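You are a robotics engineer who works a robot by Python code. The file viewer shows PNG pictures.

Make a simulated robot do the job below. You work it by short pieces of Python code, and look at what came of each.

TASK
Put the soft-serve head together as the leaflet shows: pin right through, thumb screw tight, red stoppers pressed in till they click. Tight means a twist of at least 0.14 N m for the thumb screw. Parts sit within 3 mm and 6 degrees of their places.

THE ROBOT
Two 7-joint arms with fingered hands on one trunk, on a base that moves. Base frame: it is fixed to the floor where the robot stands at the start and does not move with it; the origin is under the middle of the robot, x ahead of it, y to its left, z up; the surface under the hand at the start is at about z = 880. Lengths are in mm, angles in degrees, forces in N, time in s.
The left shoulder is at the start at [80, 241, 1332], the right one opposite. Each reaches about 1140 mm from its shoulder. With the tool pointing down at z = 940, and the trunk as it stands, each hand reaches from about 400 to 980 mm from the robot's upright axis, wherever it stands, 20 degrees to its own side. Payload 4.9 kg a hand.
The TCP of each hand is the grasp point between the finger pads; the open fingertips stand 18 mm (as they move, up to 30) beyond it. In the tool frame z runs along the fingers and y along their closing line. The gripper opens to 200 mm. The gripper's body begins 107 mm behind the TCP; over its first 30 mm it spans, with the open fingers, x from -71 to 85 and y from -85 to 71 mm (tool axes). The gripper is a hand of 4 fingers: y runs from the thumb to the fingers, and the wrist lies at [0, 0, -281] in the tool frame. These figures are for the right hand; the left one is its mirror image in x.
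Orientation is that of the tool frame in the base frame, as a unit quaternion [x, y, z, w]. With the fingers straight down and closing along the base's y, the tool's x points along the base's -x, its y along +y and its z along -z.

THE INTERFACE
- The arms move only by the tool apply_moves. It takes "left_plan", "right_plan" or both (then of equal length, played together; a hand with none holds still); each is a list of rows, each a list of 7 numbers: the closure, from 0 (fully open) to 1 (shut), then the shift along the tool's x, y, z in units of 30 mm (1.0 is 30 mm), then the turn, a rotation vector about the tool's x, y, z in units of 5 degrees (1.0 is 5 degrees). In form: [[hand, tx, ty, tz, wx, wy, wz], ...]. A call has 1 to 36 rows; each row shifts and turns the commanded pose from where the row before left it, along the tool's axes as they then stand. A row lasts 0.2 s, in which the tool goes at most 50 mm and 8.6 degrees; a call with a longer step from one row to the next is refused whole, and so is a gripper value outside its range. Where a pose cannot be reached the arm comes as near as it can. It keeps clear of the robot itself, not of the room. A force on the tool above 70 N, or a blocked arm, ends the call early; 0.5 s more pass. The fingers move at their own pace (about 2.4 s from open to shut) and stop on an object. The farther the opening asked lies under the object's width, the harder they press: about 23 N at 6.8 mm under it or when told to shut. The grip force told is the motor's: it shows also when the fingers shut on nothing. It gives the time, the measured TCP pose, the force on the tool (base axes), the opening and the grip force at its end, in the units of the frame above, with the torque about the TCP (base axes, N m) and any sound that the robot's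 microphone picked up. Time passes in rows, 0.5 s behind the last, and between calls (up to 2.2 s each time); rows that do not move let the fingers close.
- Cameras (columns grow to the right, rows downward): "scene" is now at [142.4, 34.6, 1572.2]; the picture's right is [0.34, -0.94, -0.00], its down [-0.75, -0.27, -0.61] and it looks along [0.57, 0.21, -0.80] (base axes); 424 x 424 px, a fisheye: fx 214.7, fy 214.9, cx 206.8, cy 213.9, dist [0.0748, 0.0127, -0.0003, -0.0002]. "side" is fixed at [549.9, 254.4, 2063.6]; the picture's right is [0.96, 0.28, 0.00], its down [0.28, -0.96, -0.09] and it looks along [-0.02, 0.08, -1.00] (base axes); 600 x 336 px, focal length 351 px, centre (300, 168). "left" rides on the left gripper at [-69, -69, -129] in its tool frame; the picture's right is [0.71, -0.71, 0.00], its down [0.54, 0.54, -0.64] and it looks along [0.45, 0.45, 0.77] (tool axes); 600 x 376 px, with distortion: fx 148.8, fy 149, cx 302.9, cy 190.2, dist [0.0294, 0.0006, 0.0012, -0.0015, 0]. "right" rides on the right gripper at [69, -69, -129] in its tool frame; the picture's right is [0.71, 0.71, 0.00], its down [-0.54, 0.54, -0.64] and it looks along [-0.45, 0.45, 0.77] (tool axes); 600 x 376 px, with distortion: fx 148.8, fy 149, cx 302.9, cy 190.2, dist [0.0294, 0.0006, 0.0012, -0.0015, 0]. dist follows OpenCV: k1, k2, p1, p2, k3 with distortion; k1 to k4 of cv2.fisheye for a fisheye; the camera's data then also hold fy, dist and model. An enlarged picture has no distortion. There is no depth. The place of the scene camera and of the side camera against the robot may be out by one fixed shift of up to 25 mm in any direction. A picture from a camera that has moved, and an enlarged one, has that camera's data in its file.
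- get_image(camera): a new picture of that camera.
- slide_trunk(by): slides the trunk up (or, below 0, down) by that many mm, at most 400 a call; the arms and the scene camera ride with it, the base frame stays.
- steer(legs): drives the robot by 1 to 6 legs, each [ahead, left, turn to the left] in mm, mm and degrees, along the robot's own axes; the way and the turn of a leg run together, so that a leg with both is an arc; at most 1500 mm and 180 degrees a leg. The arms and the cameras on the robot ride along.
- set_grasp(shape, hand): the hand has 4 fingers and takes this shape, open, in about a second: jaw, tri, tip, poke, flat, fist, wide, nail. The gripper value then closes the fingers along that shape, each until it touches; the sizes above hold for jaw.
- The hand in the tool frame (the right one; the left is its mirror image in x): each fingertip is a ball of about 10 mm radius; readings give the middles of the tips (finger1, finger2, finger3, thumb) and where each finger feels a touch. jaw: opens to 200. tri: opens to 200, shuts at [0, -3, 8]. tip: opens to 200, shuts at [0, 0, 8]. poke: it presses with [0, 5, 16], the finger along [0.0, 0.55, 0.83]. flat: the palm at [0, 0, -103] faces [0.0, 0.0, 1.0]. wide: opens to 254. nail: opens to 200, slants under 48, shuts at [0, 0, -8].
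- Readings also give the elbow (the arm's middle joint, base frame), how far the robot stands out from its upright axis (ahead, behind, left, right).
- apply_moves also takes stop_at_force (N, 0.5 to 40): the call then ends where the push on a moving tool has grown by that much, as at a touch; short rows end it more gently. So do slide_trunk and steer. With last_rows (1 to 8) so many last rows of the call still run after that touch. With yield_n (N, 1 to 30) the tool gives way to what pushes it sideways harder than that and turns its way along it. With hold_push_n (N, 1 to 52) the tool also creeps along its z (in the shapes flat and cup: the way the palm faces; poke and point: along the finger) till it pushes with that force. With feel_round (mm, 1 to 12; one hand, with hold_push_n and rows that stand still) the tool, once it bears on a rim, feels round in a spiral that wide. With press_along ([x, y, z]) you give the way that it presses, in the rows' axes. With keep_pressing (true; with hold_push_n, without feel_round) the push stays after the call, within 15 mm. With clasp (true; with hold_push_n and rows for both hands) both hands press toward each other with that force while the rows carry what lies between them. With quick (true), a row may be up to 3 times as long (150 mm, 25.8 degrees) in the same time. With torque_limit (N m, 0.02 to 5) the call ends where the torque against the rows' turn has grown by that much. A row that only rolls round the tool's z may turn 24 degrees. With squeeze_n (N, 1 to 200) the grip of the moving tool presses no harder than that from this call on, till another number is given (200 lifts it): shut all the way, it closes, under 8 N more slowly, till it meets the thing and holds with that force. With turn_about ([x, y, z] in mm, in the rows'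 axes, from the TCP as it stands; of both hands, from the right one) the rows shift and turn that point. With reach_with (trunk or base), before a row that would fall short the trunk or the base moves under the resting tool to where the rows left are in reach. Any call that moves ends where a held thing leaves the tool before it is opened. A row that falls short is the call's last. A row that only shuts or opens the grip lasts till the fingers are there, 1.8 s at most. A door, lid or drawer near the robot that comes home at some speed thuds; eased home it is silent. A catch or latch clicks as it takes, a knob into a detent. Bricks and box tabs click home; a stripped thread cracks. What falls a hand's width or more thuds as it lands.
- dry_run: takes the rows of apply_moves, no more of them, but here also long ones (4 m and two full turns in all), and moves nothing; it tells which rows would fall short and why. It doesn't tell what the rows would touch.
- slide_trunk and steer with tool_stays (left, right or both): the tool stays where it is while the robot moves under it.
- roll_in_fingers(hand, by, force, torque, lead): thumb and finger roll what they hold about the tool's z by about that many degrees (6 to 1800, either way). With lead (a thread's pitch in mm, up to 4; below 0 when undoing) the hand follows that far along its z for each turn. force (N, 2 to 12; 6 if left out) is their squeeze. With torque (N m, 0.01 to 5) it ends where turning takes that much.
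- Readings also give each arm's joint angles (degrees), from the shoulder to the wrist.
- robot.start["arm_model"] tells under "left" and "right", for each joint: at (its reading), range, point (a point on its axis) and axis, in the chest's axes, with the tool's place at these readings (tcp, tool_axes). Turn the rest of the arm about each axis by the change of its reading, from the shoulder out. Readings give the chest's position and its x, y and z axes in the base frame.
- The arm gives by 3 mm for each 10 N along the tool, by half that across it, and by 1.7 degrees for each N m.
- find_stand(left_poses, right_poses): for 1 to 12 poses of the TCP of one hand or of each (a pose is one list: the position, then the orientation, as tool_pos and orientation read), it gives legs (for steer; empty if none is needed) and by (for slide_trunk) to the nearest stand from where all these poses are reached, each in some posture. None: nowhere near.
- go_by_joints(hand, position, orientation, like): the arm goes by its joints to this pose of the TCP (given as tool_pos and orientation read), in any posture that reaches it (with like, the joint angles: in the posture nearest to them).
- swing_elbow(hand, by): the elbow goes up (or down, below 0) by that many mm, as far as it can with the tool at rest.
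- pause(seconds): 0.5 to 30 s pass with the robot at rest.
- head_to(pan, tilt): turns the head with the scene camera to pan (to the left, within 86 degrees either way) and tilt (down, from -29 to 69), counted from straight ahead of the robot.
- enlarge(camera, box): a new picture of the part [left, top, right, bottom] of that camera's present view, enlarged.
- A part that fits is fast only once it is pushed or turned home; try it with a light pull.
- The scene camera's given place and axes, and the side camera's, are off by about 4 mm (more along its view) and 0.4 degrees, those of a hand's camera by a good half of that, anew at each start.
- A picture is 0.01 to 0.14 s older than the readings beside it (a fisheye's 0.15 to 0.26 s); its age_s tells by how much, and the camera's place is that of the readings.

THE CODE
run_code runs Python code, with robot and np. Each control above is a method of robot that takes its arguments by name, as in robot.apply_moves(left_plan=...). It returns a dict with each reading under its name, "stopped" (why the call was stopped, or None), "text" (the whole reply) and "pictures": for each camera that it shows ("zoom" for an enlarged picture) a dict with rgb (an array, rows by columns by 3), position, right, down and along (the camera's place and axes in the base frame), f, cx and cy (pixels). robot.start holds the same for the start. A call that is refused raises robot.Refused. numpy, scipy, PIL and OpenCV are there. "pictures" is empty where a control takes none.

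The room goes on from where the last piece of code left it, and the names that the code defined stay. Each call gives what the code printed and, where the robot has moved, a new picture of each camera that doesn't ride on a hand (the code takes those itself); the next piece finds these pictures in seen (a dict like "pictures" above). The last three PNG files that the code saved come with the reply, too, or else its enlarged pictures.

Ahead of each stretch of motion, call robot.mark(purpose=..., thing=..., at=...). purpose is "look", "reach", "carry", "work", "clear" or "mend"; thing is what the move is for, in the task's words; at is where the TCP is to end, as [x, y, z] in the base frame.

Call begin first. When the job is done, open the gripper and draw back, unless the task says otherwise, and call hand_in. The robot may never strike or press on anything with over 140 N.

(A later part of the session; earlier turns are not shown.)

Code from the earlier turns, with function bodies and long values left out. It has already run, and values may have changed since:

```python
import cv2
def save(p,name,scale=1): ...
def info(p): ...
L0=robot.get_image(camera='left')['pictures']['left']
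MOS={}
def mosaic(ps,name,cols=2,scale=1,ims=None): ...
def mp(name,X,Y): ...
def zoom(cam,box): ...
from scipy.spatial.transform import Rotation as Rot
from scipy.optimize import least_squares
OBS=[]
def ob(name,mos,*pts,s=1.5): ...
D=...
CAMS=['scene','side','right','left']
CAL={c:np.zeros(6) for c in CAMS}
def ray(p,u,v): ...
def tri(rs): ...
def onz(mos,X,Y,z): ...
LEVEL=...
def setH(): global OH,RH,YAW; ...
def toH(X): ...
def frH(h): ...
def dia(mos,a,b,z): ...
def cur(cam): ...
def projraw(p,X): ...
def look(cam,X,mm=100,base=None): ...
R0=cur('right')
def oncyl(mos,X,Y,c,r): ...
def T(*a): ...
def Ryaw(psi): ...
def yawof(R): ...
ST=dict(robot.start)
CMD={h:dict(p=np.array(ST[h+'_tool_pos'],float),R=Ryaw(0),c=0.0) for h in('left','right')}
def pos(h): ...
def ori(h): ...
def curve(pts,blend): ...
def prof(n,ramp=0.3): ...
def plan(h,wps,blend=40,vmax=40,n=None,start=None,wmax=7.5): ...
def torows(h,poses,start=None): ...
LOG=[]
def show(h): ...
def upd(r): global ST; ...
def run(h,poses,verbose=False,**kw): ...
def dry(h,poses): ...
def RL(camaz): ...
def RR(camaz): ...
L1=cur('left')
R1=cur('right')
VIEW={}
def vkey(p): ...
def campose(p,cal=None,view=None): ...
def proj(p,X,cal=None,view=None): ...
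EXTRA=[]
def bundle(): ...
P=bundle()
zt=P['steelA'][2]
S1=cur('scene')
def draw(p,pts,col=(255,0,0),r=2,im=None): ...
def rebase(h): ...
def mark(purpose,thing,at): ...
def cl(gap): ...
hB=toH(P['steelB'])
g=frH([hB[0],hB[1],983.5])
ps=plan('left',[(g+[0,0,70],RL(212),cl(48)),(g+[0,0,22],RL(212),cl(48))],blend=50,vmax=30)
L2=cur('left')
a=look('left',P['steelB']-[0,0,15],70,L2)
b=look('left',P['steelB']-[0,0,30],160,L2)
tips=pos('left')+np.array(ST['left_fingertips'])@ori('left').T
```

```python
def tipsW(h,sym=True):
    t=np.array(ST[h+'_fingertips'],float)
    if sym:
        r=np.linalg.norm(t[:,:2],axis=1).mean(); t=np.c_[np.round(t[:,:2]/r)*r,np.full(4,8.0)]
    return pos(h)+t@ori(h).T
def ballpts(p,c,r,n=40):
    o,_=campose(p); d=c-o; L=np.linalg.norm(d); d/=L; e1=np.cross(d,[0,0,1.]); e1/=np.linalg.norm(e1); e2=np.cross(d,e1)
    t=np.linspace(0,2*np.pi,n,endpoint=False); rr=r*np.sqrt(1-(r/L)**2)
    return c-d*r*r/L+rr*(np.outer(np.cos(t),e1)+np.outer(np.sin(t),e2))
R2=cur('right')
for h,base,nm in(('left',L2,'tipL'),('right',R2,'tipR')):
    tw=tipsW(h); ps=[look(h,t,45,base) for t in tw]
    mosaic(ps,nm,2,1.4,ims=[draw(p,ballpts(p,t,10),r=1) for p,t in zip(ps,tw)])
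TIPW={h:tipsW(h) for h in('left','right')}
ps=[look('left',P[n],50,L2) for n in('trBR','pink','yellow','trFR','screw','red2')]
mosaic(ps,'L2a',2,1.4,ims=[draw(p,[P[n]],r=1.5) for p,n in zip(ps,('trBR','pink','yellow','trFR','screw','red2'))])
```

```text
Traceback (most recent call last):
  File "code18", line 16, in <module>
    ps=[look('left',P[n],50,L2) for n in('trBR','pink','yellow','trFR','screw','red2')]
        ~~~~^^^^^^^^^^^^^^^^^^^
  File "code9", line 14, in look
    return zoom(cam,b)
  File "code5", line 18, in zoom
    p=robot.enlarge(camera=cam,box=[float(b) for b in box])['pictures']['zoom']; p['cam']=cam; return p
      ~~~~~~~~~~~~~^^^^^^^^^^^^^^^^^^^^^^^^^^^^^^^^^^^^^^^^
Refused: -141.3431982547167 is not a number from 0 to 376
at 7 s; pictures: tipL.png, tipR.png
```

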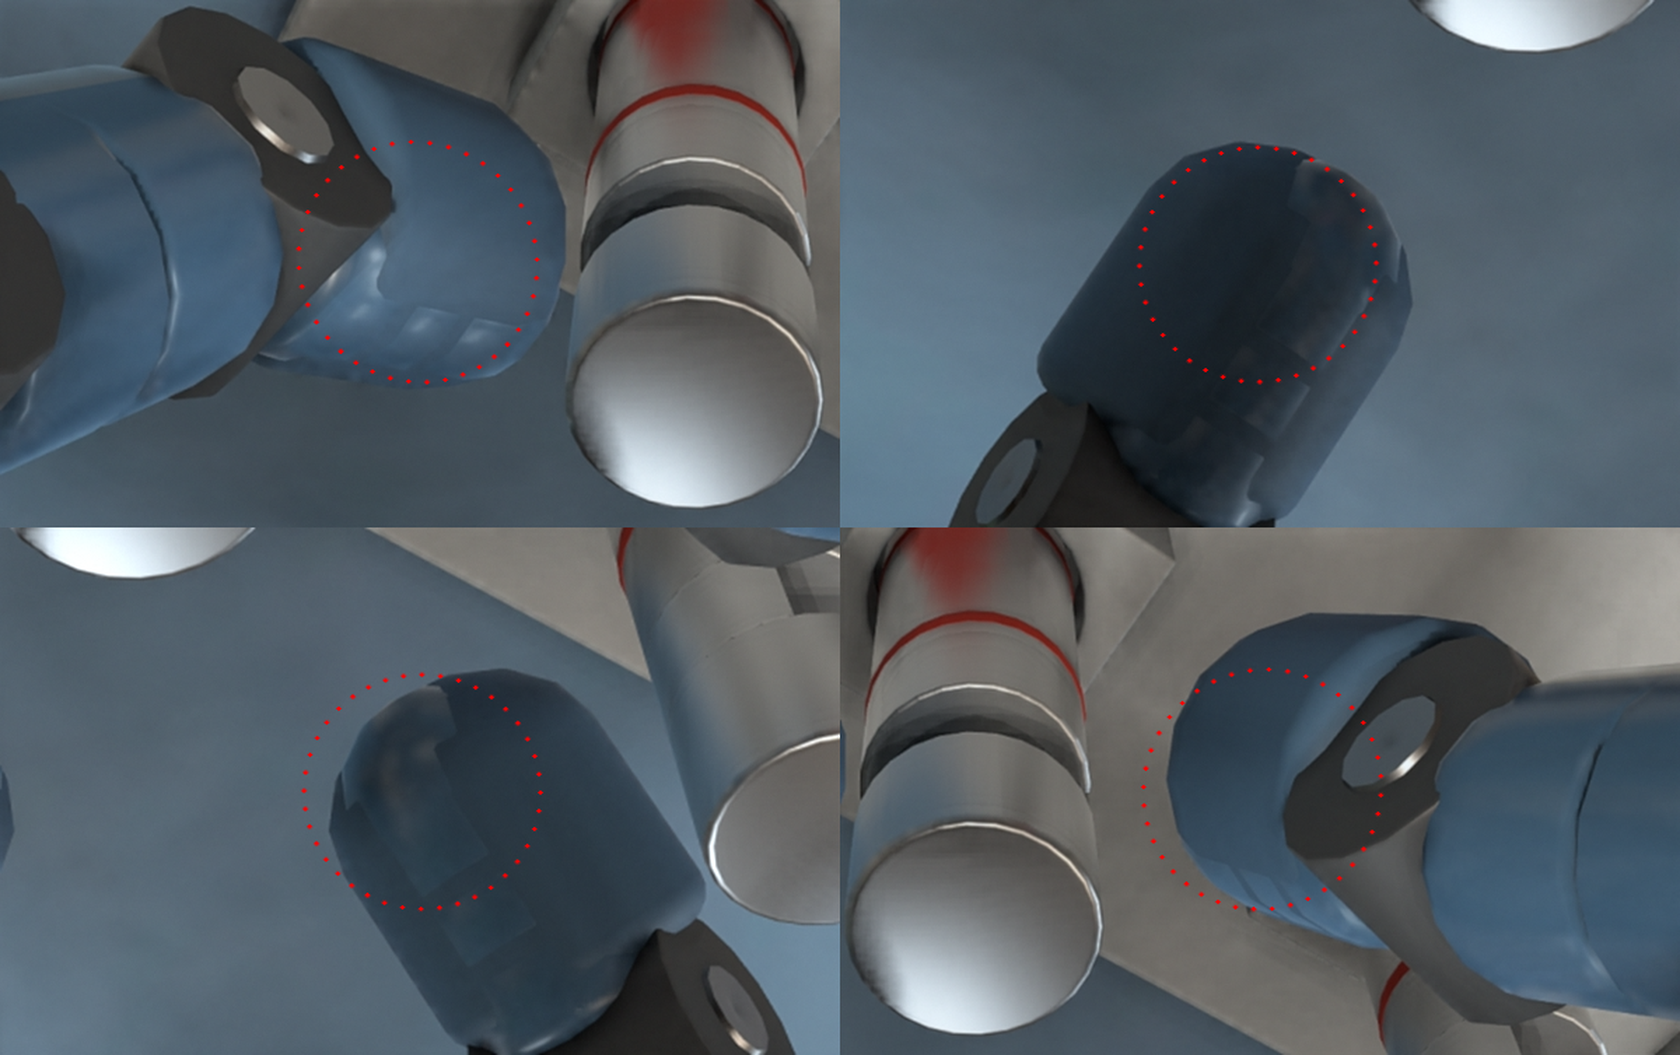

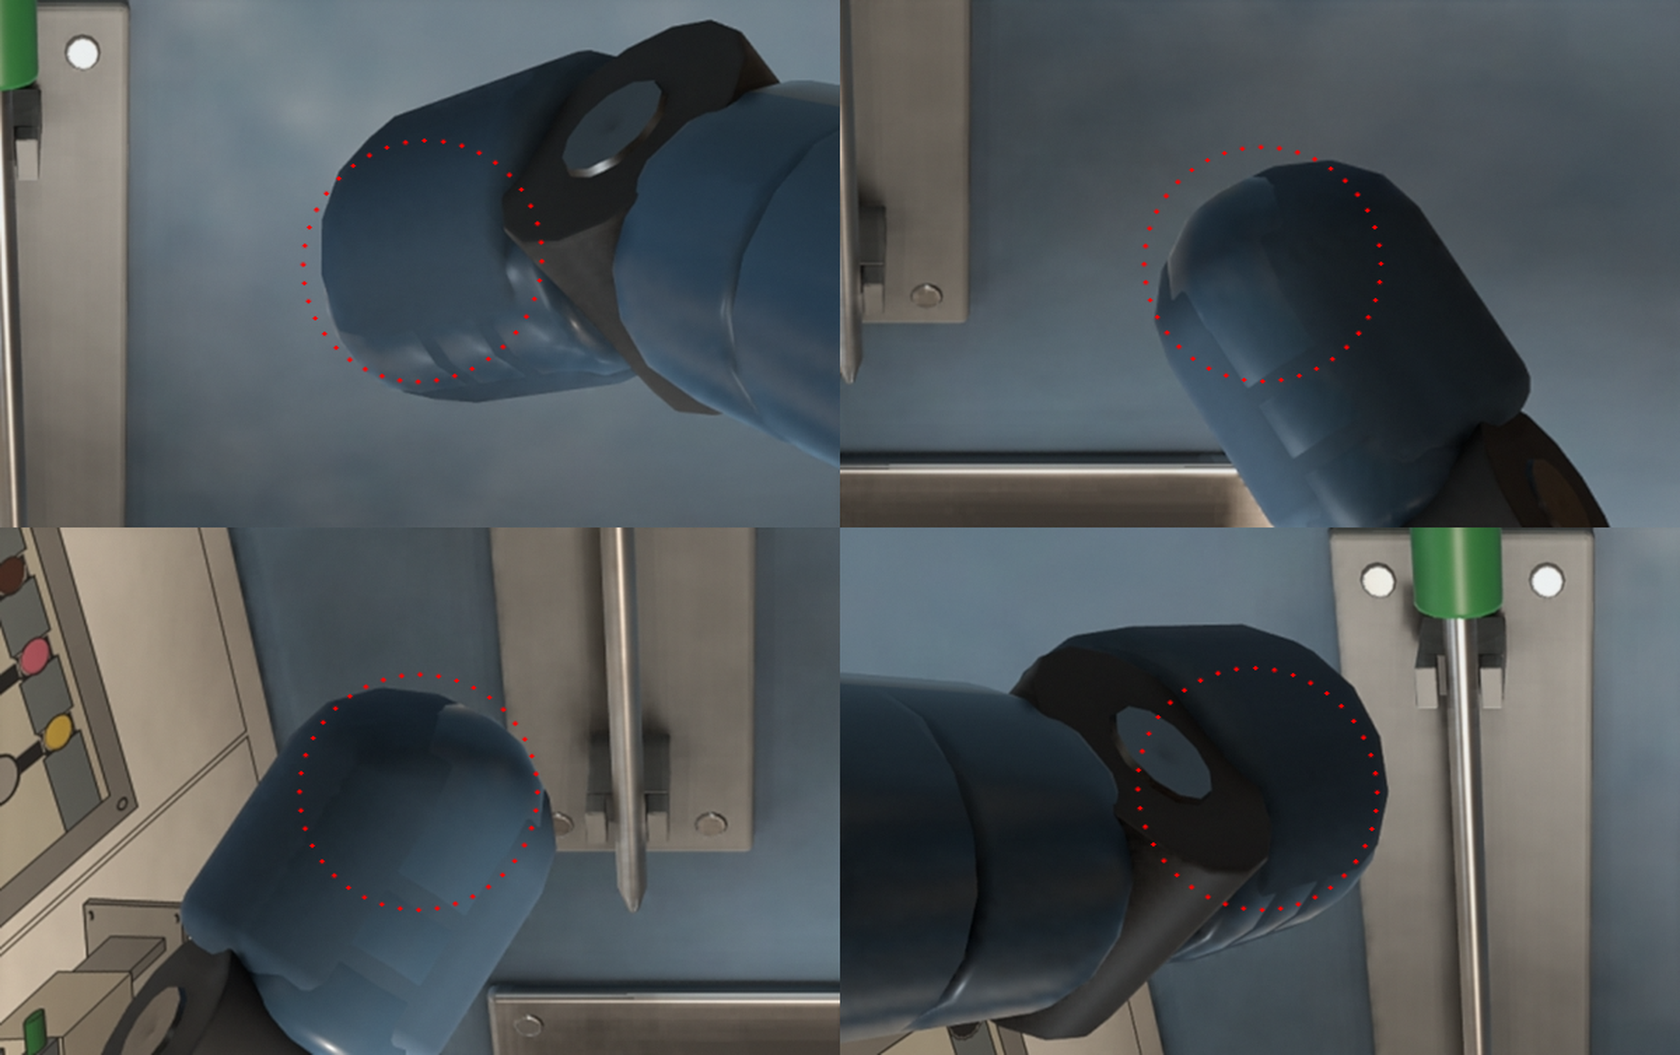

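```python
def qcam(p,X,cal,view=None):
    o,R=campose(p,cal,{} if view is None else view); return (X-o)@R
TC={h:TIPW[h].mean(0) for h in TIPW}; TP={'left':L2,'right':R2}
qo={'left':qcam(L2,TC['left'],CAL,VIEW)+[2.3,-0.45,0],'right':qcam(R2,TC['right'],CAL,VIEW)+[1.15,1.1,0]}
def tipres(cal,view,getX):
    e={}
    for h in qo:
        q=qcam(TP[h],TC[h],cal); e[h]=(q[:2]/q[2]-qo[h][:2]/qo[h][2])*qo[h][2]
    return np.array([e['left'][0]/.2,e['right'][0]/.2,(e['left'][1]-e['right'][1])/.3,(e['left'][1]+e['right'][1])/2/1.0])
EXTRA[:]=[tipres]
ob('steelB','L2',(595,466),s=4); ob('steelA','L2',(914,1374),s=3)
P=bundle(); setH(); print(YAW,OH, tipres(CAL,VIEW,None))
for n in D:
    if n[0]!='l': print(n,toH(P[n]),np.round([np.linalg.norm(proj(o[1],P[n])-o[2:4]) for o in OBS if o[0]==n],1))
print(toH(pos('left')))
```

```text
rms 0.4418877717256352 {'scene': [-0.74, -0.5, -2.24, 0.35, 0.03, 0.04], 'side': [-0.67, 0.69, 2.33, -0.23, 0.17, 0.03], 'right': [-1.02, -0.24, 0.98, -0.11, -0.1, -0.13], 'left': [-2.24, 0.8, 2.02, 0.13, -0.1, -0.01], 'shift': [-14.91, -1.76, 0.92]}
('left', np.float64(495.7), np.float64(572.7), np.float64(1238.8)) [-0.02  0.05  0.02  0.02 -0.01  0.  ]
('left', np.float64(604.8), np.float64(482.7), np.float64(1135.7)) [ 0.07 -0.1   0.    0.03  0.02 -0.  ]
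('right', np.float64(428.4), np.float64(-48.8), np.float64(1405.8)) [-0.14  0.16  0.04 -0.04 -0.    0.02]
('right', np.float64(561.6), np.float64(-200.9), np.float64(1218.9)) [ 0.15 -0.05 -0.02 -0.02 -0.01 -0.05]
[-3.43 -3.46 -3.44 -3.4  -3.45 -3.37]
-3.433722133381128 [572.37 284.52   0.  ] [-0.25 -0.11  0.26 -0.3 ]
bore1 [  -0.1    47.91 1001.7 ] [0.2 0.4 0.4 0.4 0.2 0.3 1.5]
bore2 [   0.09    0.02 1001.62] [0.2 0.3 0.4 0.  0.1 0.1 0.4]
bore3 [   0.01  -47.93 1001.61] [0.4 0.3 0.2 0.8 0.3 0.6]
sockL [  33.12   88.12 1017.51] [1.  0.3 0.3 0.8 0.9 0.1]
sockR [  33.14  -87.84 1017.52] [0.4 0.4 0.3 0.7 0.7]
shole [ -40.99  -92.73 1035.56] [0.2 0.4 0.5 0.5 0.7 0.2]
hbFL [-65.67 115.94 886.87] [1.1 0.6 0.3 0.2 1. ]
hbFR [ -65.79 -116.06  886.88] [0.4 0.4 0.4]
hbBR [  66.26 -115.98  886.89] [0.5 0.5 0.3 0.4 0.3 0. ]
prFL [  24.15 -179.17  888.2 ] [0.1 0.6 0.  0.2 0.7]
prBL [  56.2  -178.99  888.22] [0.2 0.3]
prFR [  24.25 -361.25  888.22] [0.1 0.3 0.4 0.1]
prBR [  56.29 -361.19  888.21] [0.3 0.3 0.1]
pintip [  39.81 -175.39  909.5 ] [1.4 1.5 0.5 1.2]
trFL [-120.55  450.31  887.76] [0.8 0.7 1. ]
trFR [-120.58  208.88  887.76] [0.6 0.4 0.3 0.7 0.9]
trBR [141.31 208.87 887.78] [0.3 0.3 0.9 1.1]
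ph1 [ -40.86   56.29 1013.73] [0.5 0.7]
ph2 [ -41.1     7.89 1013.72] [0.2 0.3]
ph3 [ -40.71  -39.91 1013.73] [0.1 0.4 0.4]
ph4 [ -40.9  -104.69 1013.71] [0.3 0.5 0.4]
blue [105.11 409.59 981.7 ] [0.3 0.4]
steelA [105.07 329.78 982.02] [0.4 0.3 0.4 0.3 0.5]
steelB [105.2  249.84 982.37] [0.5 0.2 0.7 0.6]
brown [  5.15 409.95 977.64] [0. 0.]
yellow [  5.34 330.19 977.73] [0.8 0.5 1.1]
pink [  5.43 250.66 977.02] [0.5 0.3 0.5 0.9]
red1 [-84.74 409.87 919.07] [0.5 0.7 1.1]
red2 [-84.78 330.01 918.69] [1.2 0.5 1.4 2.2]
screw [-84.8  249.61 918.44] [0.9 1.1 1.  0.5]
[ 103.44  251.63 1005.7 ]
at 7 s; pictures: none, as the robot has not moved
```

```python
def hold(h,ps,c,n=1):
    return ps+[dict(p=ps[-1]['p'],R=ps[-1]['R'],c=c) for _ in range(n)]
rebase('left'); hB=toH(P['steelB']); g=frH([hB[0],hB[1],984.2])
mark('reach','steel piston',g)
ps=plan('left',[(g+[0,0,10],None,cl(42)),(g,None,cl(38))],blend=8,n=4)
ps=hold('left',ps,cl(15),1); ps=hold('left',ps,cl(15),1)
r=run('left',ps,verbose=True)
L3=cur('left')
a=look('left',P['steelB']-[0,0,25],80,L3); b=look('right',P['steelB']-[0,0,30],120,R2)
mosaic([a,b],'L3',1,2,ims=[draw(a,[P['steelB']],r=1.5),draw(b,[P['steelB']],r=1.5)])
```

```text
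clock: 9.0
left_tool_pos: [692.1, 530.1, 981.9]
left_orientation: [0.8, 0.6, -0.001, -0.002]
left_force: [-0.4, 0.1, -0.2]
left_mean force: [0.18, -0.08, 0.08]
left_torque: [0.01, -0.05, -0.01]
left_finger_gap: 35.6
left_grip_force: 23.1
left_shape: jaw
left_fingertips: [[-20.2, -0.2, 3.6], [-0.3, 19.3, 3.7], [19.6, -0.4, 4.0], [-0.2, -20.2, 4.0]]
left_touch: [[-12.5, -0.6, 4.1], [0.2, 12.5, 3.5], [13.0, 0.4, 4.2], [0.2, -13.5, 3.5]]
left_joint angles: [-17.4, 90.4, 97.8, 91.6, -89.5, -81.8, -90.5]
left_elbow: [520.3, 145.5, 1332.8]
right_tool_pos: [567.8, -104.4, 1090.0]
right_orientation: [-0.355, 0.935, 0.001, -0.001]
right_force: [0.0, 0.4, -0.8]
right_mean force: [0.04, -0.34, -0.06]
right_torque: [0.01, -0.02, 0.01]
right_finger_gap: 56.9
right_grip_force: 0.1
right_shape: jaw
right_fingertips: [[38.3, 0.0, 8.3], [0.1, 37.6, 8.4], [-37.4, 0.0, 7.6], [-0.8, -37.8, 8.1]]
right_joint angles: [41.2, 90.4, -83.8, 123.0, 92.8, -94.9, -49.7]
right_elbow: [442.1, -505.2, 1340.1]
left joints allow a turn about the tool's z of: [80.0, -260.0]
trunk travel left (down, up): [-350.0, 490.0]
robot x, y, heading: [-2.5, 0.1, 0.2]
stands out: [770.0, 299.0, 607.0, 580.0]
chest position: [24.0, -1.3, 1333.5]
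chest axes: [[0.9998, 0.0, -0.0184], [0.0, 1.0, 0.0], [0.0184, 0.0, 0.9998]]
head pan, tilt: [20.0, 51.8]
left t 9.0 posH [104.81 252.31 981.9 ] meas-cmd [-0.39  2.47 -2.3 ] yawH -102.83 zaxisH(deg) [-0.24  0.1 ] F_H [-0.41  0.08 -0.2 ] T_H [ 0.01 -0.05 -0.01] gap 35.6 grip 23.1
   tips [[-20.2, -0.2, 3.6], [-0.3, 19.3, 3.7], [19.6, -0.4, 4.0], [-0.2, -20.2, 4.0]] j [-17.4, 90.4, 97.8, 91.6, -89.5, -81.8, -90.5] stopped None {'left_mean force': [0.18, -0.08, 0.08], 'left_touch': [[-12.5, -0.6, 4.1], [0.2, 12.5, 3.5], [13.0, 0.4, 4.2], [0.2, -13.5, 3.5]], 'right_mean force': [0.04, -0.34, -0.06]}
at 9 s; pictures: scene, side, L3.png
```

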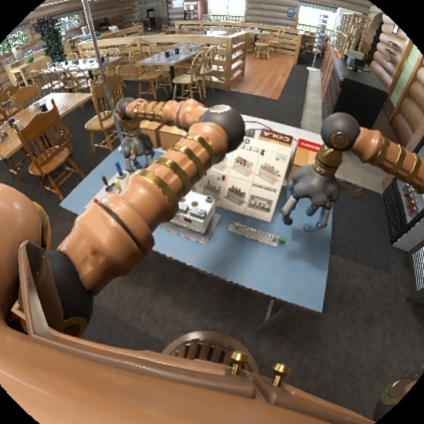

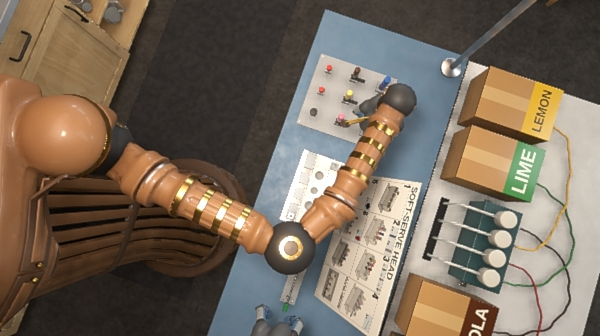

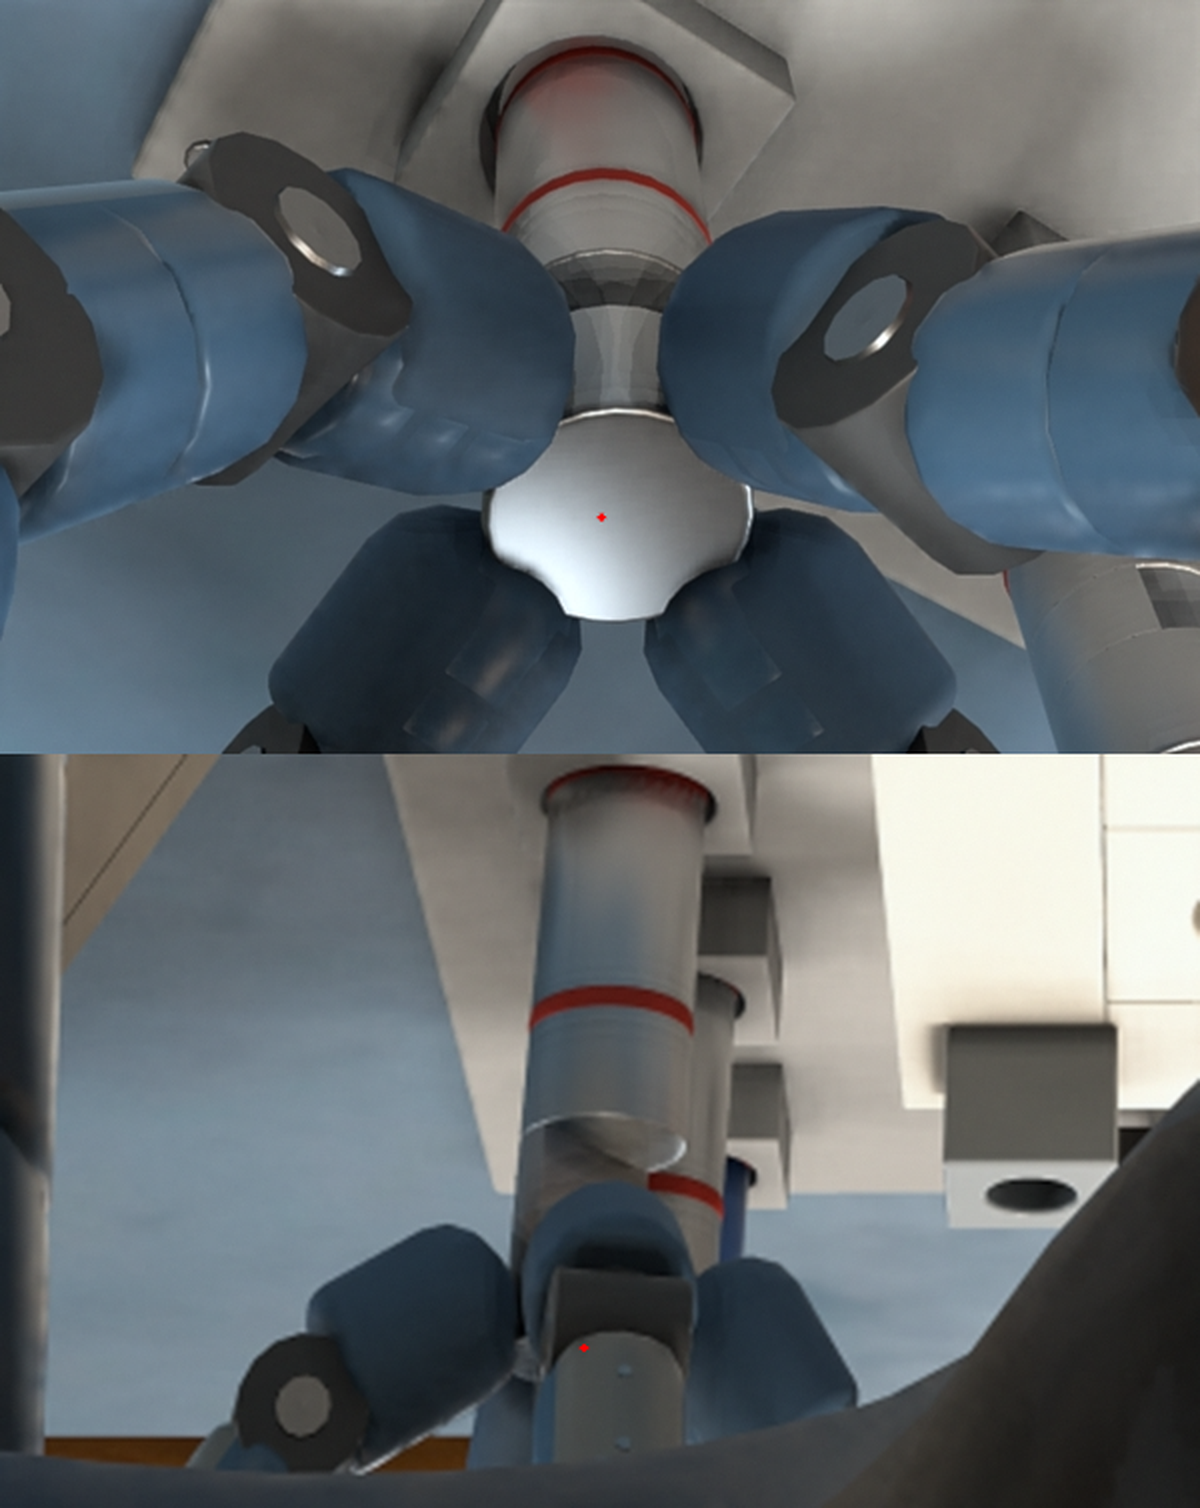

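```python
r=robot.get_image(camera='left'); print(r['text']); print(r.keys())
def toolfromcam(p):
    campose(p); sx=-1 if p['cam']=='left' else 1
    # mount from the start
    p0=robot.start['pictures'][p['cam']]
    a=np.array([-sx*0.4534,0.4534,0.7674]); rt=np.array([.70711,sx*.70711,0]); dn=np.cross(a,rt)
    M=np.array([rt,dn,a]).T; M/=np.linalg.norm(M,axis=0)
    R=p['_R']@M.T; return np.array(p['position'])-R@np.array([sx*69,-69,-129.]),R
L0['cam']='left'; R0['cam']='right'
for p in (L0,L1,L2,L3,R0,R1,R2):
    t,R=toolfromcam(p); print(p['cam'],t,toH(t),yawof(R)-YAW,np.degrees(R[:,2]@RH)[:2])
for l in LOG: print(l['left_tool_pos'],l['left_orientation'],l['right_tool_pos'],l['chest position'])
```

```text
taken
dict_keys(['stopped', 'text', 'taken', 'pictures'])
left [  92.66  748.4  1276.39] [-506.63  434.32 1276.39] 3.328281097744759 [-0.17  0.07]
left [ 586.32  608.68 1109.74] [  -5.49  324.41 1109.74] -109.91470173057913 [-0.03 -0.01]
left [ 689.58  530.33 1006.44] [ 102.28  252.39 1006.44] -102.72970771122407 [-0.32  0.23]
left [691.38 529.24 983.34] [104.14 251.41 983.34] -102.93491437101815 [-0.13  0.25]
right [ 497.72   19.99 1276.86] [ -58.67 -268.53 1276.86] 3.431136530093576 [ 0.15 -0.09]
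right [ 567.05 -103.31 1090.02] [  17.91 -387.45 1090.02] 44.96777081761502 [-0.21  0.07]
right [ 566.92 -103.67 1089.85] [  17.8  -387.81 1089.85] 44.96417021224387 [-0.22  0.09]
[586.7, 607.4, 1110.5] [0.836, 0.549, -0.002, -0.001] [567.6, -104.2, 1090.2] [24.8, -0.5, 1334.5]
[690.7, 529.5, 1005.7] [0.8, 0.6, -0.002, -0.003] [567.4, -104.5, 1090.0] [25.1, -0.9, 1334.5]
[692.1, 530.1, 981.9] [0.8, 0.6, -0.001, -0.002] [567.8, -104.4, 1090.0] [24.0, -1.3, 1333.5]
at 9 s; pictures: none, as the robot has not moved
```

```python
def toolfromcam(p):
    campose(p); sx=-1 if p['cam']=='left' else 1; s,c=np.sin(np.radians(40)),np.cos(np.radians(40)); q=np.sqrt(.5)
    a=np.array([-sx*s*q,s*q,c]); rt=np.array([q,sx*q,0]); M=np.array([rt,np.cross(a,rt),a]).T
    R=p['_R']@M.T; return np.array(p['position'])-R@MOUNT[p['cam']],R
MOUNT={'left':np.array([-69,-69,-129.]),'right':np.array([69,-69,-129.])}
for h,p in(('left',L0),('right',R0)):
    t,R=toolfromcam(p); MOUNT[h]=R.T@(np.array(p['position'])-np.array(robot.start[h+'_tool_pos'])); print(MOUNT[h],Rot.from_matrix(R).as_quat().round(4)*1000)
m=(np.abs(MOUNT['left'])+np.abs(MOUNT['right']))/2; m[:2]=m[:2].mean(); MOUNT={'left':-m,'right':m*[1,-1,-1]}; print(MOUNT)
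def settled(h,verbose=True):
    p=cur(h); t,R=toolfromcam(p)
    if verbose: print('settled',h,toH(t),'vs cmd',(t-CMD[h]['p'])@RH,'yaw %.2f'%(yawof(R)-YAW),'tilt',np.degrees(R[:,2]@RH)[:2])
    return p,t,R
def rebase(h,k=1.0):
    p,t,R=settled(h,False); CMD[h]['p']=CMD[h]['p']+k*(t-CMD[h]['p'])
settled('left'); rebase('left',0.7)
p0=CMD['left']['p']; tgt=frH([0,-48,1106])
mark('carry','steel piston',tgt)
ps=plan('left',[(p0+[0,0,30],None,None),(p0+[0,0,155],RL(205),None),(frH([0,-48,1142]),RL(180),None),(tgt,RL(180),None)],blend=[10,70,30],vmax=32)
print(len(ps)); run('left',ps)
def views(X,mm,name,pts=None,cams=('left','right','scene','side'),scale=1.5,mms=None):
    ps=[]
    for k,c in enumerate(cams):
        try: ps.append(look(c,X,mms[k] if mms else mm))
        except Exception as e: print(c,'no view',e)
    mosaic(ps,name,2,scale,ims=[draw(p,pts,r=0.8) if pts is not None else p['rgb'] for p in ps]); return ps
def ring(c,r,n=24): t=np.linspace(0,2*np.pi,n,endpoint=False); return np.asarray(c)+r*np.c_[np.cos(t),np.sin(t),0*t]
p,t,R=settled('left')
_=views(frH([0,-48,1015]),70,'v',pts=np.r_[ring(P['bore3'],13.7),ring(t-[0,0,95],12.5)])
```

```text
[ -68.65  -68.89 -129.48] [   0.9 1000.    -0.1   -0.7]
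[  69.67  -68.81 -129.65] [   0.  1000.    -1.6    0.5]
{'left': array([ -69.01,  -69.01, -129.57]), 'right': array([  69.01,  -69.01, -129.57])}
settled left [103.92 251.27 982.56] vs cmd [-1.28  1.43 -1.64] yaw -102.93 tilt [-0.23  0.19]
20
left t 14.2 posH [   0.5   -47.97 1105.6 ] meas-cmd [ 0.5   0.03 -0.4 ] yawH -135.09 zaxisH(deg) [-0.2   0.16] F_H [-0.18 -0.31 -2.5 ] T_H [0.07 0.01 0.01] gap 35.6 grip 22.3
   tips [[-18.9, 0.4, 4.2], [-0.6, 18.4, 4.4], [19.6, -0.4, 4.0], [-0.2, -20.2, 4.0]] j [-60.0, 99.9, 87.3, 125.2, -99.0, -86.0, -113.7] stopped None {'left_touch': [[-13.4, 0.4, 4.0], [-0.1, 12.1, 4.2], [12.4, -0.5, 3.9], [0.3, -12.5, 4.3]]}
settled left [   0.31  -48.32 1105.57] vs cmd [ 0.31 -0.32 -0.43] yaw -135.07 tilt [-0.15  0.13]
at 14 s; pictures: scene, side, v.png
```

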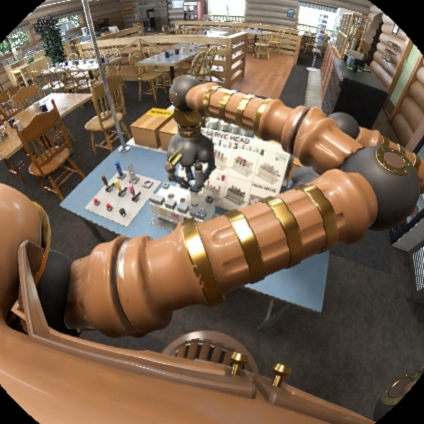

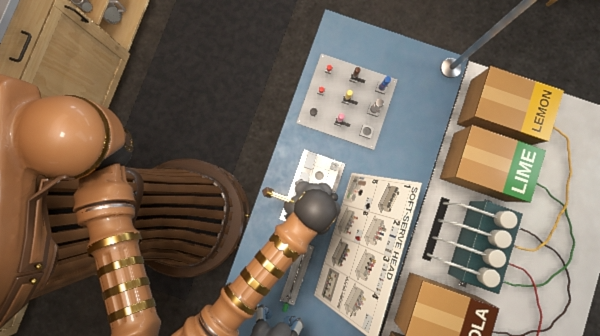

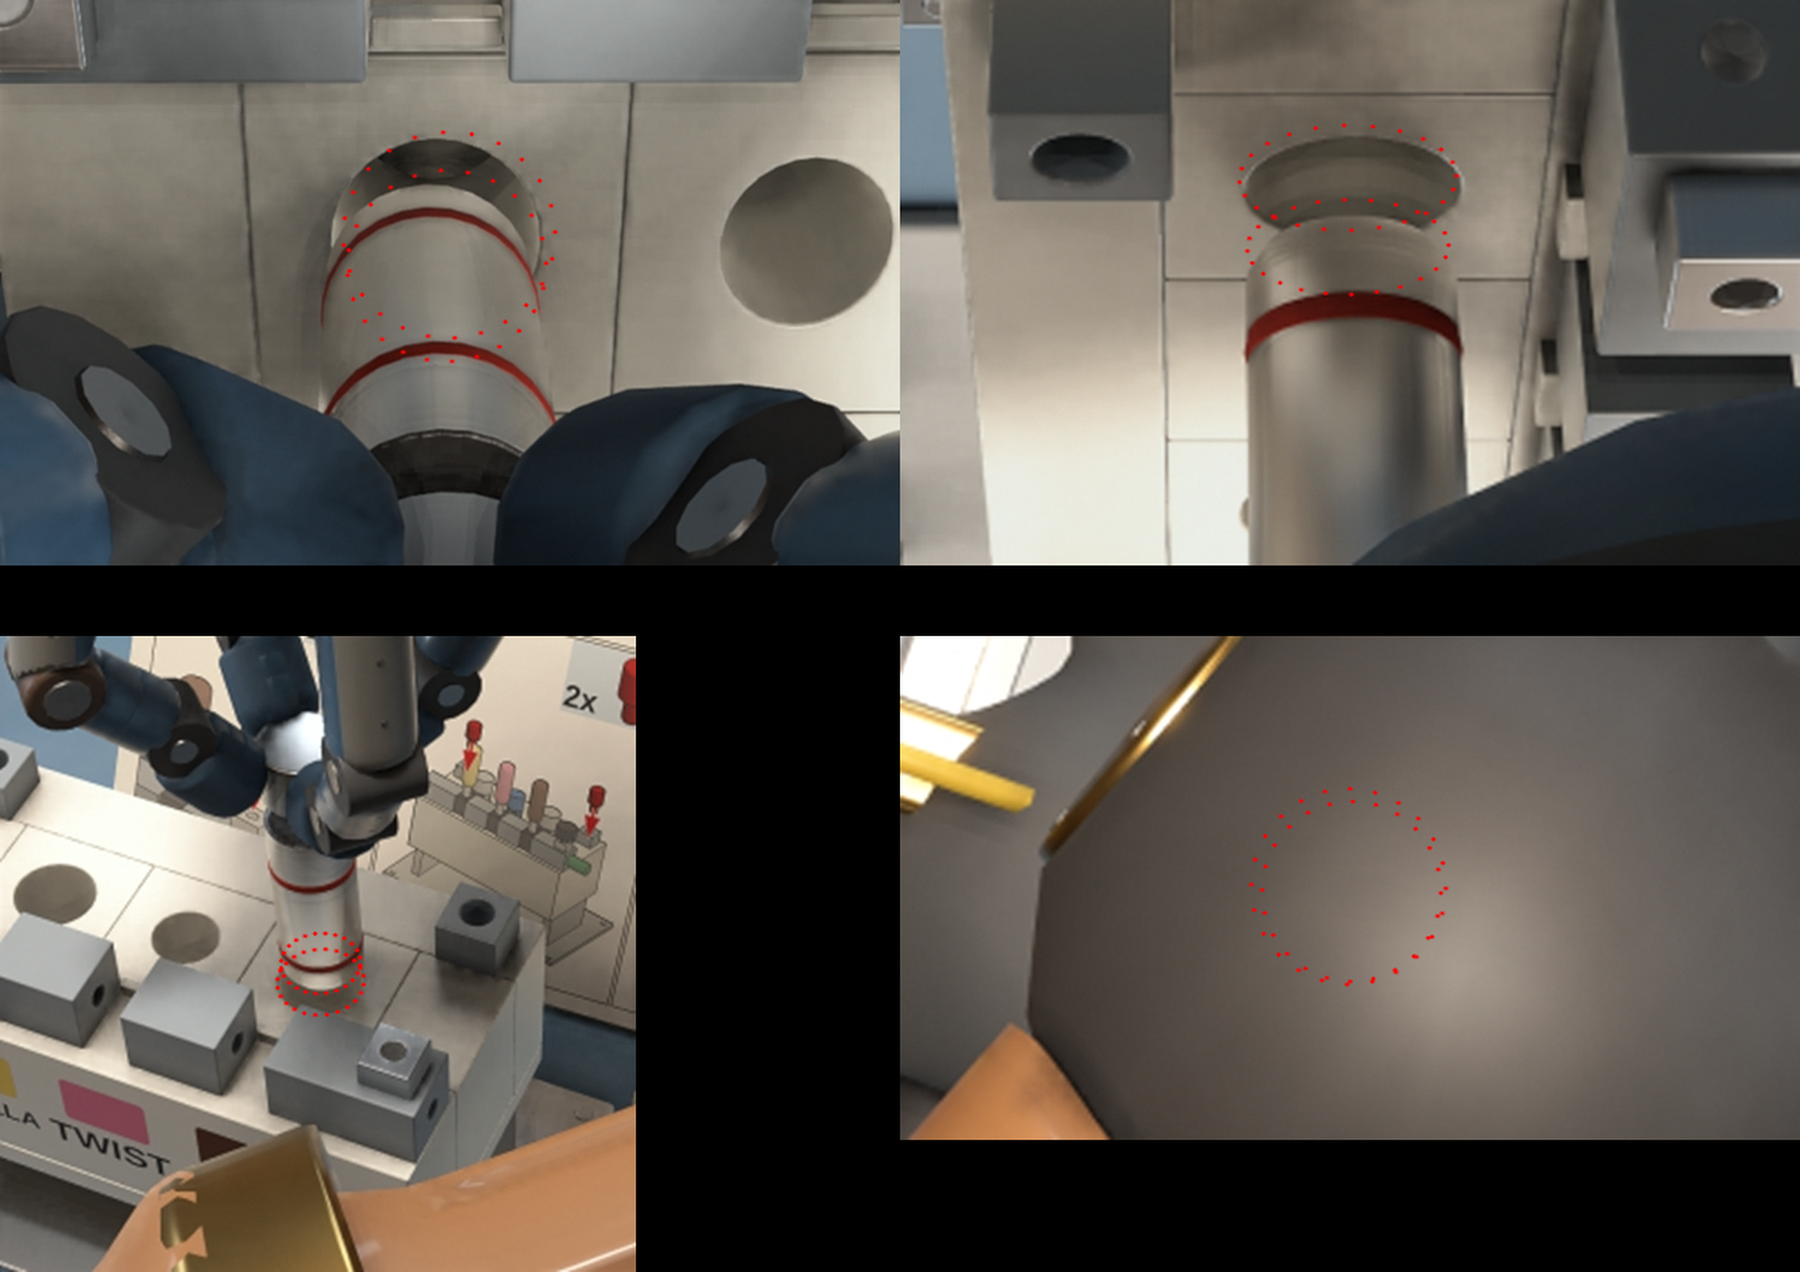

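```python
from scipy.ndimage import map_coordinates, gaussian_filter
def fitcircle(p,c,r,w=2.5,ax=None,fixr=False,arc=None,chan=None,sign=0):
    """fit a circle (normal z, or axes ax) to picture edges; returns centre, radius, inlier share, points"""
    e1,e2=ax if ax is not None else (RH[:,0],RH[:,1])
    im=np.asarray(p['rgb'],float); im=gaussian_filter(im,(0.8,0.8,0)); c=np.asarray(c,float)
    if chan is not None: im=(im@np.array(chan,float))[...,None]
    for it,ww in enumerate((w,min(w,1.2))):
        th=np.radians(np.linspace(*(arc or (0,357)),120)); s=np.linspace(-ww,ww,61)
        dirs=np.outer(np.cos(th),e1)+np.outer(np.sin(th),e2)
        X=c+dirs[:,None,:]*(r+s)[None,:,None]; uv=proj(p,X)
        val=np.stack([map_coordinates(im[...,k],[uv[...,1],uv[...,0]],order=1,mode='nearest') for k in range(im.shape[2])],-1)
        gr=np.gradient(val,axis=1); g=np.linalg.norm(gr,axis=-1) if sign==0 else sign*gr.mean(-1)
        k=g.argmax(1); q=np.c_[np.cos(th),np.sin(th)]*(r+s[k])[:,None]
        best=None; rng=np.random.default_rng(0)
        for _ in range(300):
            i=rng.choice(len(q),3,replace=False); A=np.c_[2*q[i],np.ones(3)]
            try: sol=np.linalg.solve(A,(q[i]**2).sum(1))
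            except: continue
            rr=np.sqrt(max(sol[2]+sol[:2]@sol[:2],0))
            if abs(rr-r)>(0.5 if fixr else 1.2): continue
            inl=np.abs(np.linalg.norm(q-sol[:2],axis=1)-rr)<0.22
            if best is None or inl.sum()>best[0].sum(): best=(inl,sol[:2],rr)
        if best is None: return None
        inl,c2,rr=best
        f=least_squares(lambda x:np.linalg.norm(q[inl]-x[:2],axis=1)-(r if fixr else x[2]),[*c2,rr]).x
        pts=c+np.outer(q[inl,0],e1)+np.outer(q[inl,1],e2)
        c=c+f[0]*e1+f[1]*e2; r=r if fixr else f[2]
    return c,r,inl.mean(),pts
RAD={'bore1':13.7,'bore3':13.7,'bore2':11.3,'sockL':5.8,'sockR':5.8,'shole':4.0}
def survey(cam,names,add=True,name='sv',minshare=.6):
    base=cur(cam); ps=[];ims=[]
    for n in names:
        try: p=look(cam,P[n],RAD[n]*2+25,base)
        except Exception as e: print(n,'out of view'); continue
        f=fitcircle(p,P[n],RAD[n])
        if f is None: print(n,'no fit'); continue
        print(cam,n,'off',(f[0]-P[n])@RH,'r %.2f share %.2f'%f[1:3]); ps.append(p); ims.append(draw(p,f[3],r=1))
        if add and f[2]>minshare:
            u,v=proj(p,f[0]); o,R=campose(p); OBS.append((n,p,u,v,0.15*p['f']/((f[0]-o)@R[:,2])))
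    if name and ps: mosaic(ps,name,3,1,ims=ims)
survey('left',['bore1','bore2','sockL','sockR','shole'],name='sv1')
survey('right',['sockR','shole','bore3'],name='sv2',add=False)
```

```text
left bore1 off [ 0.91 -1.72  0.  ] r 13.56 share 0.92
left bore2 off [ 0.73 -1.68  0.  ] r 11.13 share 1.00
left sockL off [-2.1   1.63  0.  ] r 5.24 share 0.31
left sockR off [-1.15  0.77  0.  ] r 6.43 share 0.34
left shole off [ 0.8  -1.85  0.  ] r 4.03 share 0.96
right sockR off [-0.64  2.91  0.  ] r 5.69 share 0.75
right shole off [-1.18  2.91  0.  ] r 3.73 share 0.85
right bore3 off [-0.77  3.14  0.  ] r 13.79 share 0.78
at 14 s; pictures: sv1.png, sv2.png
```

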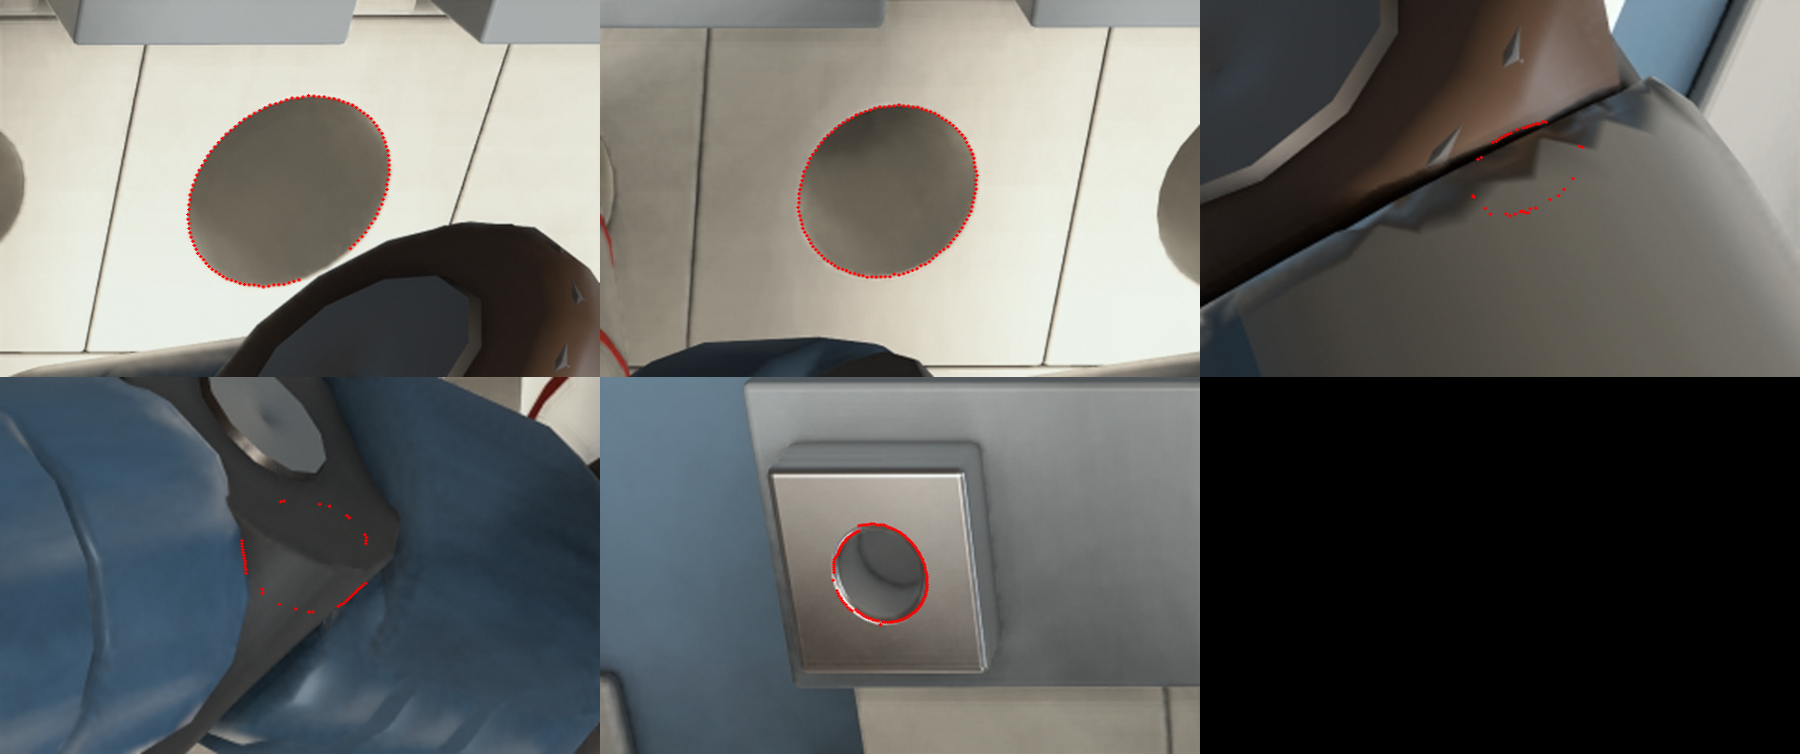

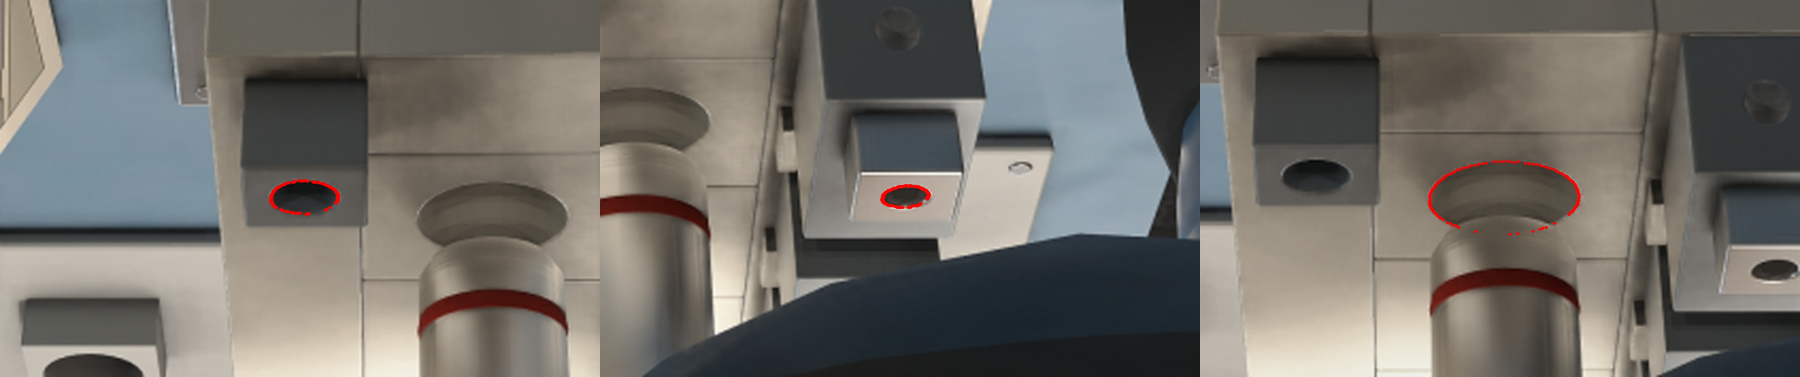

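```python
VSIG=np.array([.6,.6,.6,.17,.17,.17])
def localize(cam,names,verbose=True,minshare=.6):
    base=cur(cam); campose(base); key=base['_k']; VIEW.pop(key,None); obs=[]
    for n in names:
        try: p=look(cam,P[n],RAD[n]*2+25,base)
        except Exception as e: continue
        f=fitcircle(p,P[n],RAD[n],w=3)
        if f is None or f[2]<minshare or abs(f[1]-RAD[n])>.45: continue
        o,R=campose(p); obs.append((n,p,proj(p,f[0]),0.12*p['f']/((f[0]-o)@R[:,2]),(f[0]-P[n])@RH))
    if not obs: print(cam,'no landmarks'); return base
    s=least_squares(lambda x:np.concatenate([(proj(p,P[n],None,{key:x})-uv)/sg for n,p,uv,sg,_ in obs]+[x/VSIG]),np.zeros(6))
    VIEW[key]=s.x
    if verbose: print(cam,'view fix',s.x,'on',[(o[0],o[4][:2].round(1).tolist()) for o in obs],'res',np.abs(s.fun[:-6]).max().round(1))
    base['obs']=obs; return base
RAD.update(bore1=13.55,bore3=13.55,bore2=11.1)
def truetool(base):
    """tool pose in the registered world, by the registered hand camera"""
    o1,R1_=campose(base); o0,R0_=campose(base,None,{}); t,R=toolfromcam(base); dR=R1_@R0_.T
    return o1+dR@(t-o0),dR@R
bl=localize('left',['bore1','bore2','shole']); br=localize('right',['sockR','shole','bore3']); bs=localize('scene',['bore1','bore2','shole','sockR','sockL'])
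t,R=truetool(bl); print('tool',toH(t),np.degrees(R[:,2]@RH)[:2],yawof(R)-YAW)
RED=[1,-.5,-.5]
def redarc(p,c,r,z_search=6):
    im=np.asarray(p['rgb'],float); red=(im[...,0]>1.6*im[...,1]+8)&(im[...,0]>1.6*im[...,2]+8)
    n,lab,st,_=cv2.connectedComponentsWithStats(red.astype(np.uint8)); o,_=campose(p); d=(o-c); d[2]=0; d/=np.linalg.norm(d)
    uv=proj(p,c+d*r); best=None
    for i in range(1,n):
        if st[i,4]<60: continue
        yy,xx=np.nonzero(lab==i); dist=np.hypot(xx-uv[0],yy-uv[1]).min()
        if best is None or dist<best[0]: best=(dist,np.c_[xx,yy])
    return best[1]
def fitring(pairs,c,r):
    def res(x):
        out=[]
        for p,pts in pairs:
            cv=proj(p,ring(x[:3],x[3],360)); q=pts[::max(1,len(pts)//300)]
            out.append(np.min(np.linalg.norm(q[:,None]-cv[None],axis=2),1)/np.sqrt(len(q)))
        return np.r_[np.concatenate(out),(x[3]-r)*3]
    return least_squares(res,[*c,r],diff_step=None,x_scale=1,jac='3-point').x
c0=t-[0,0,85]
pp=[look('left',c0,50,bl),look('right',c0,50,br),look('scene',c0,50,bs)]
pairs=[(p,redarc(p,c0,12.6)) for p in pp]
x=fitring(pairs,c0,12.6); print('ring',toH(x[:3]),x[3],'in tool',(x[:3]-t)@RH)
mosaic(pp,'v',2,1.4,ims=[draw(p,np.r_[ring(x[:3],x[3],40),ring(P['bore3'],13.55,40)],col=(0,255,0),r=.8) for p in pp])
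```

```text
left view fix [ 0.85 -0.52  0.13  0.08  0.18  0.13] on [('bore1', [0.8, -1.7]), ('bore2', [0.8, -1.7]), ('shole', [0.8, -1.9])] res 0.6
right view fix [-0.33 -0.13  0.27  0.13 -0.04  0.04] on [('sockR', [-0.6, 2.8]), ('shole', [-1.2, 2.9]), ('bore3', [-0.8, 3.1])] res 0.8
scene view fix [ 0.38  0.27 -0.28  0.02 -0.02  0.04] on [('bore1', [-0.1, 0.0]), ('bore2', [-0.1, 0.1]), ('shole', [0.1, 0.3]), ('sockR', [0.1, 0.1]), ('sockL', [-0.2, -0.2])] res 0.9
tool [  -0.2   -46.94 1105.01] [-0.24  0.36] -135.0480406488839
ring [   0.49  -48.66 1022.07] 12.840564707647271 in tool [  0.69  -1.72 -82.94]
at 14 s; pictures: v.png
```

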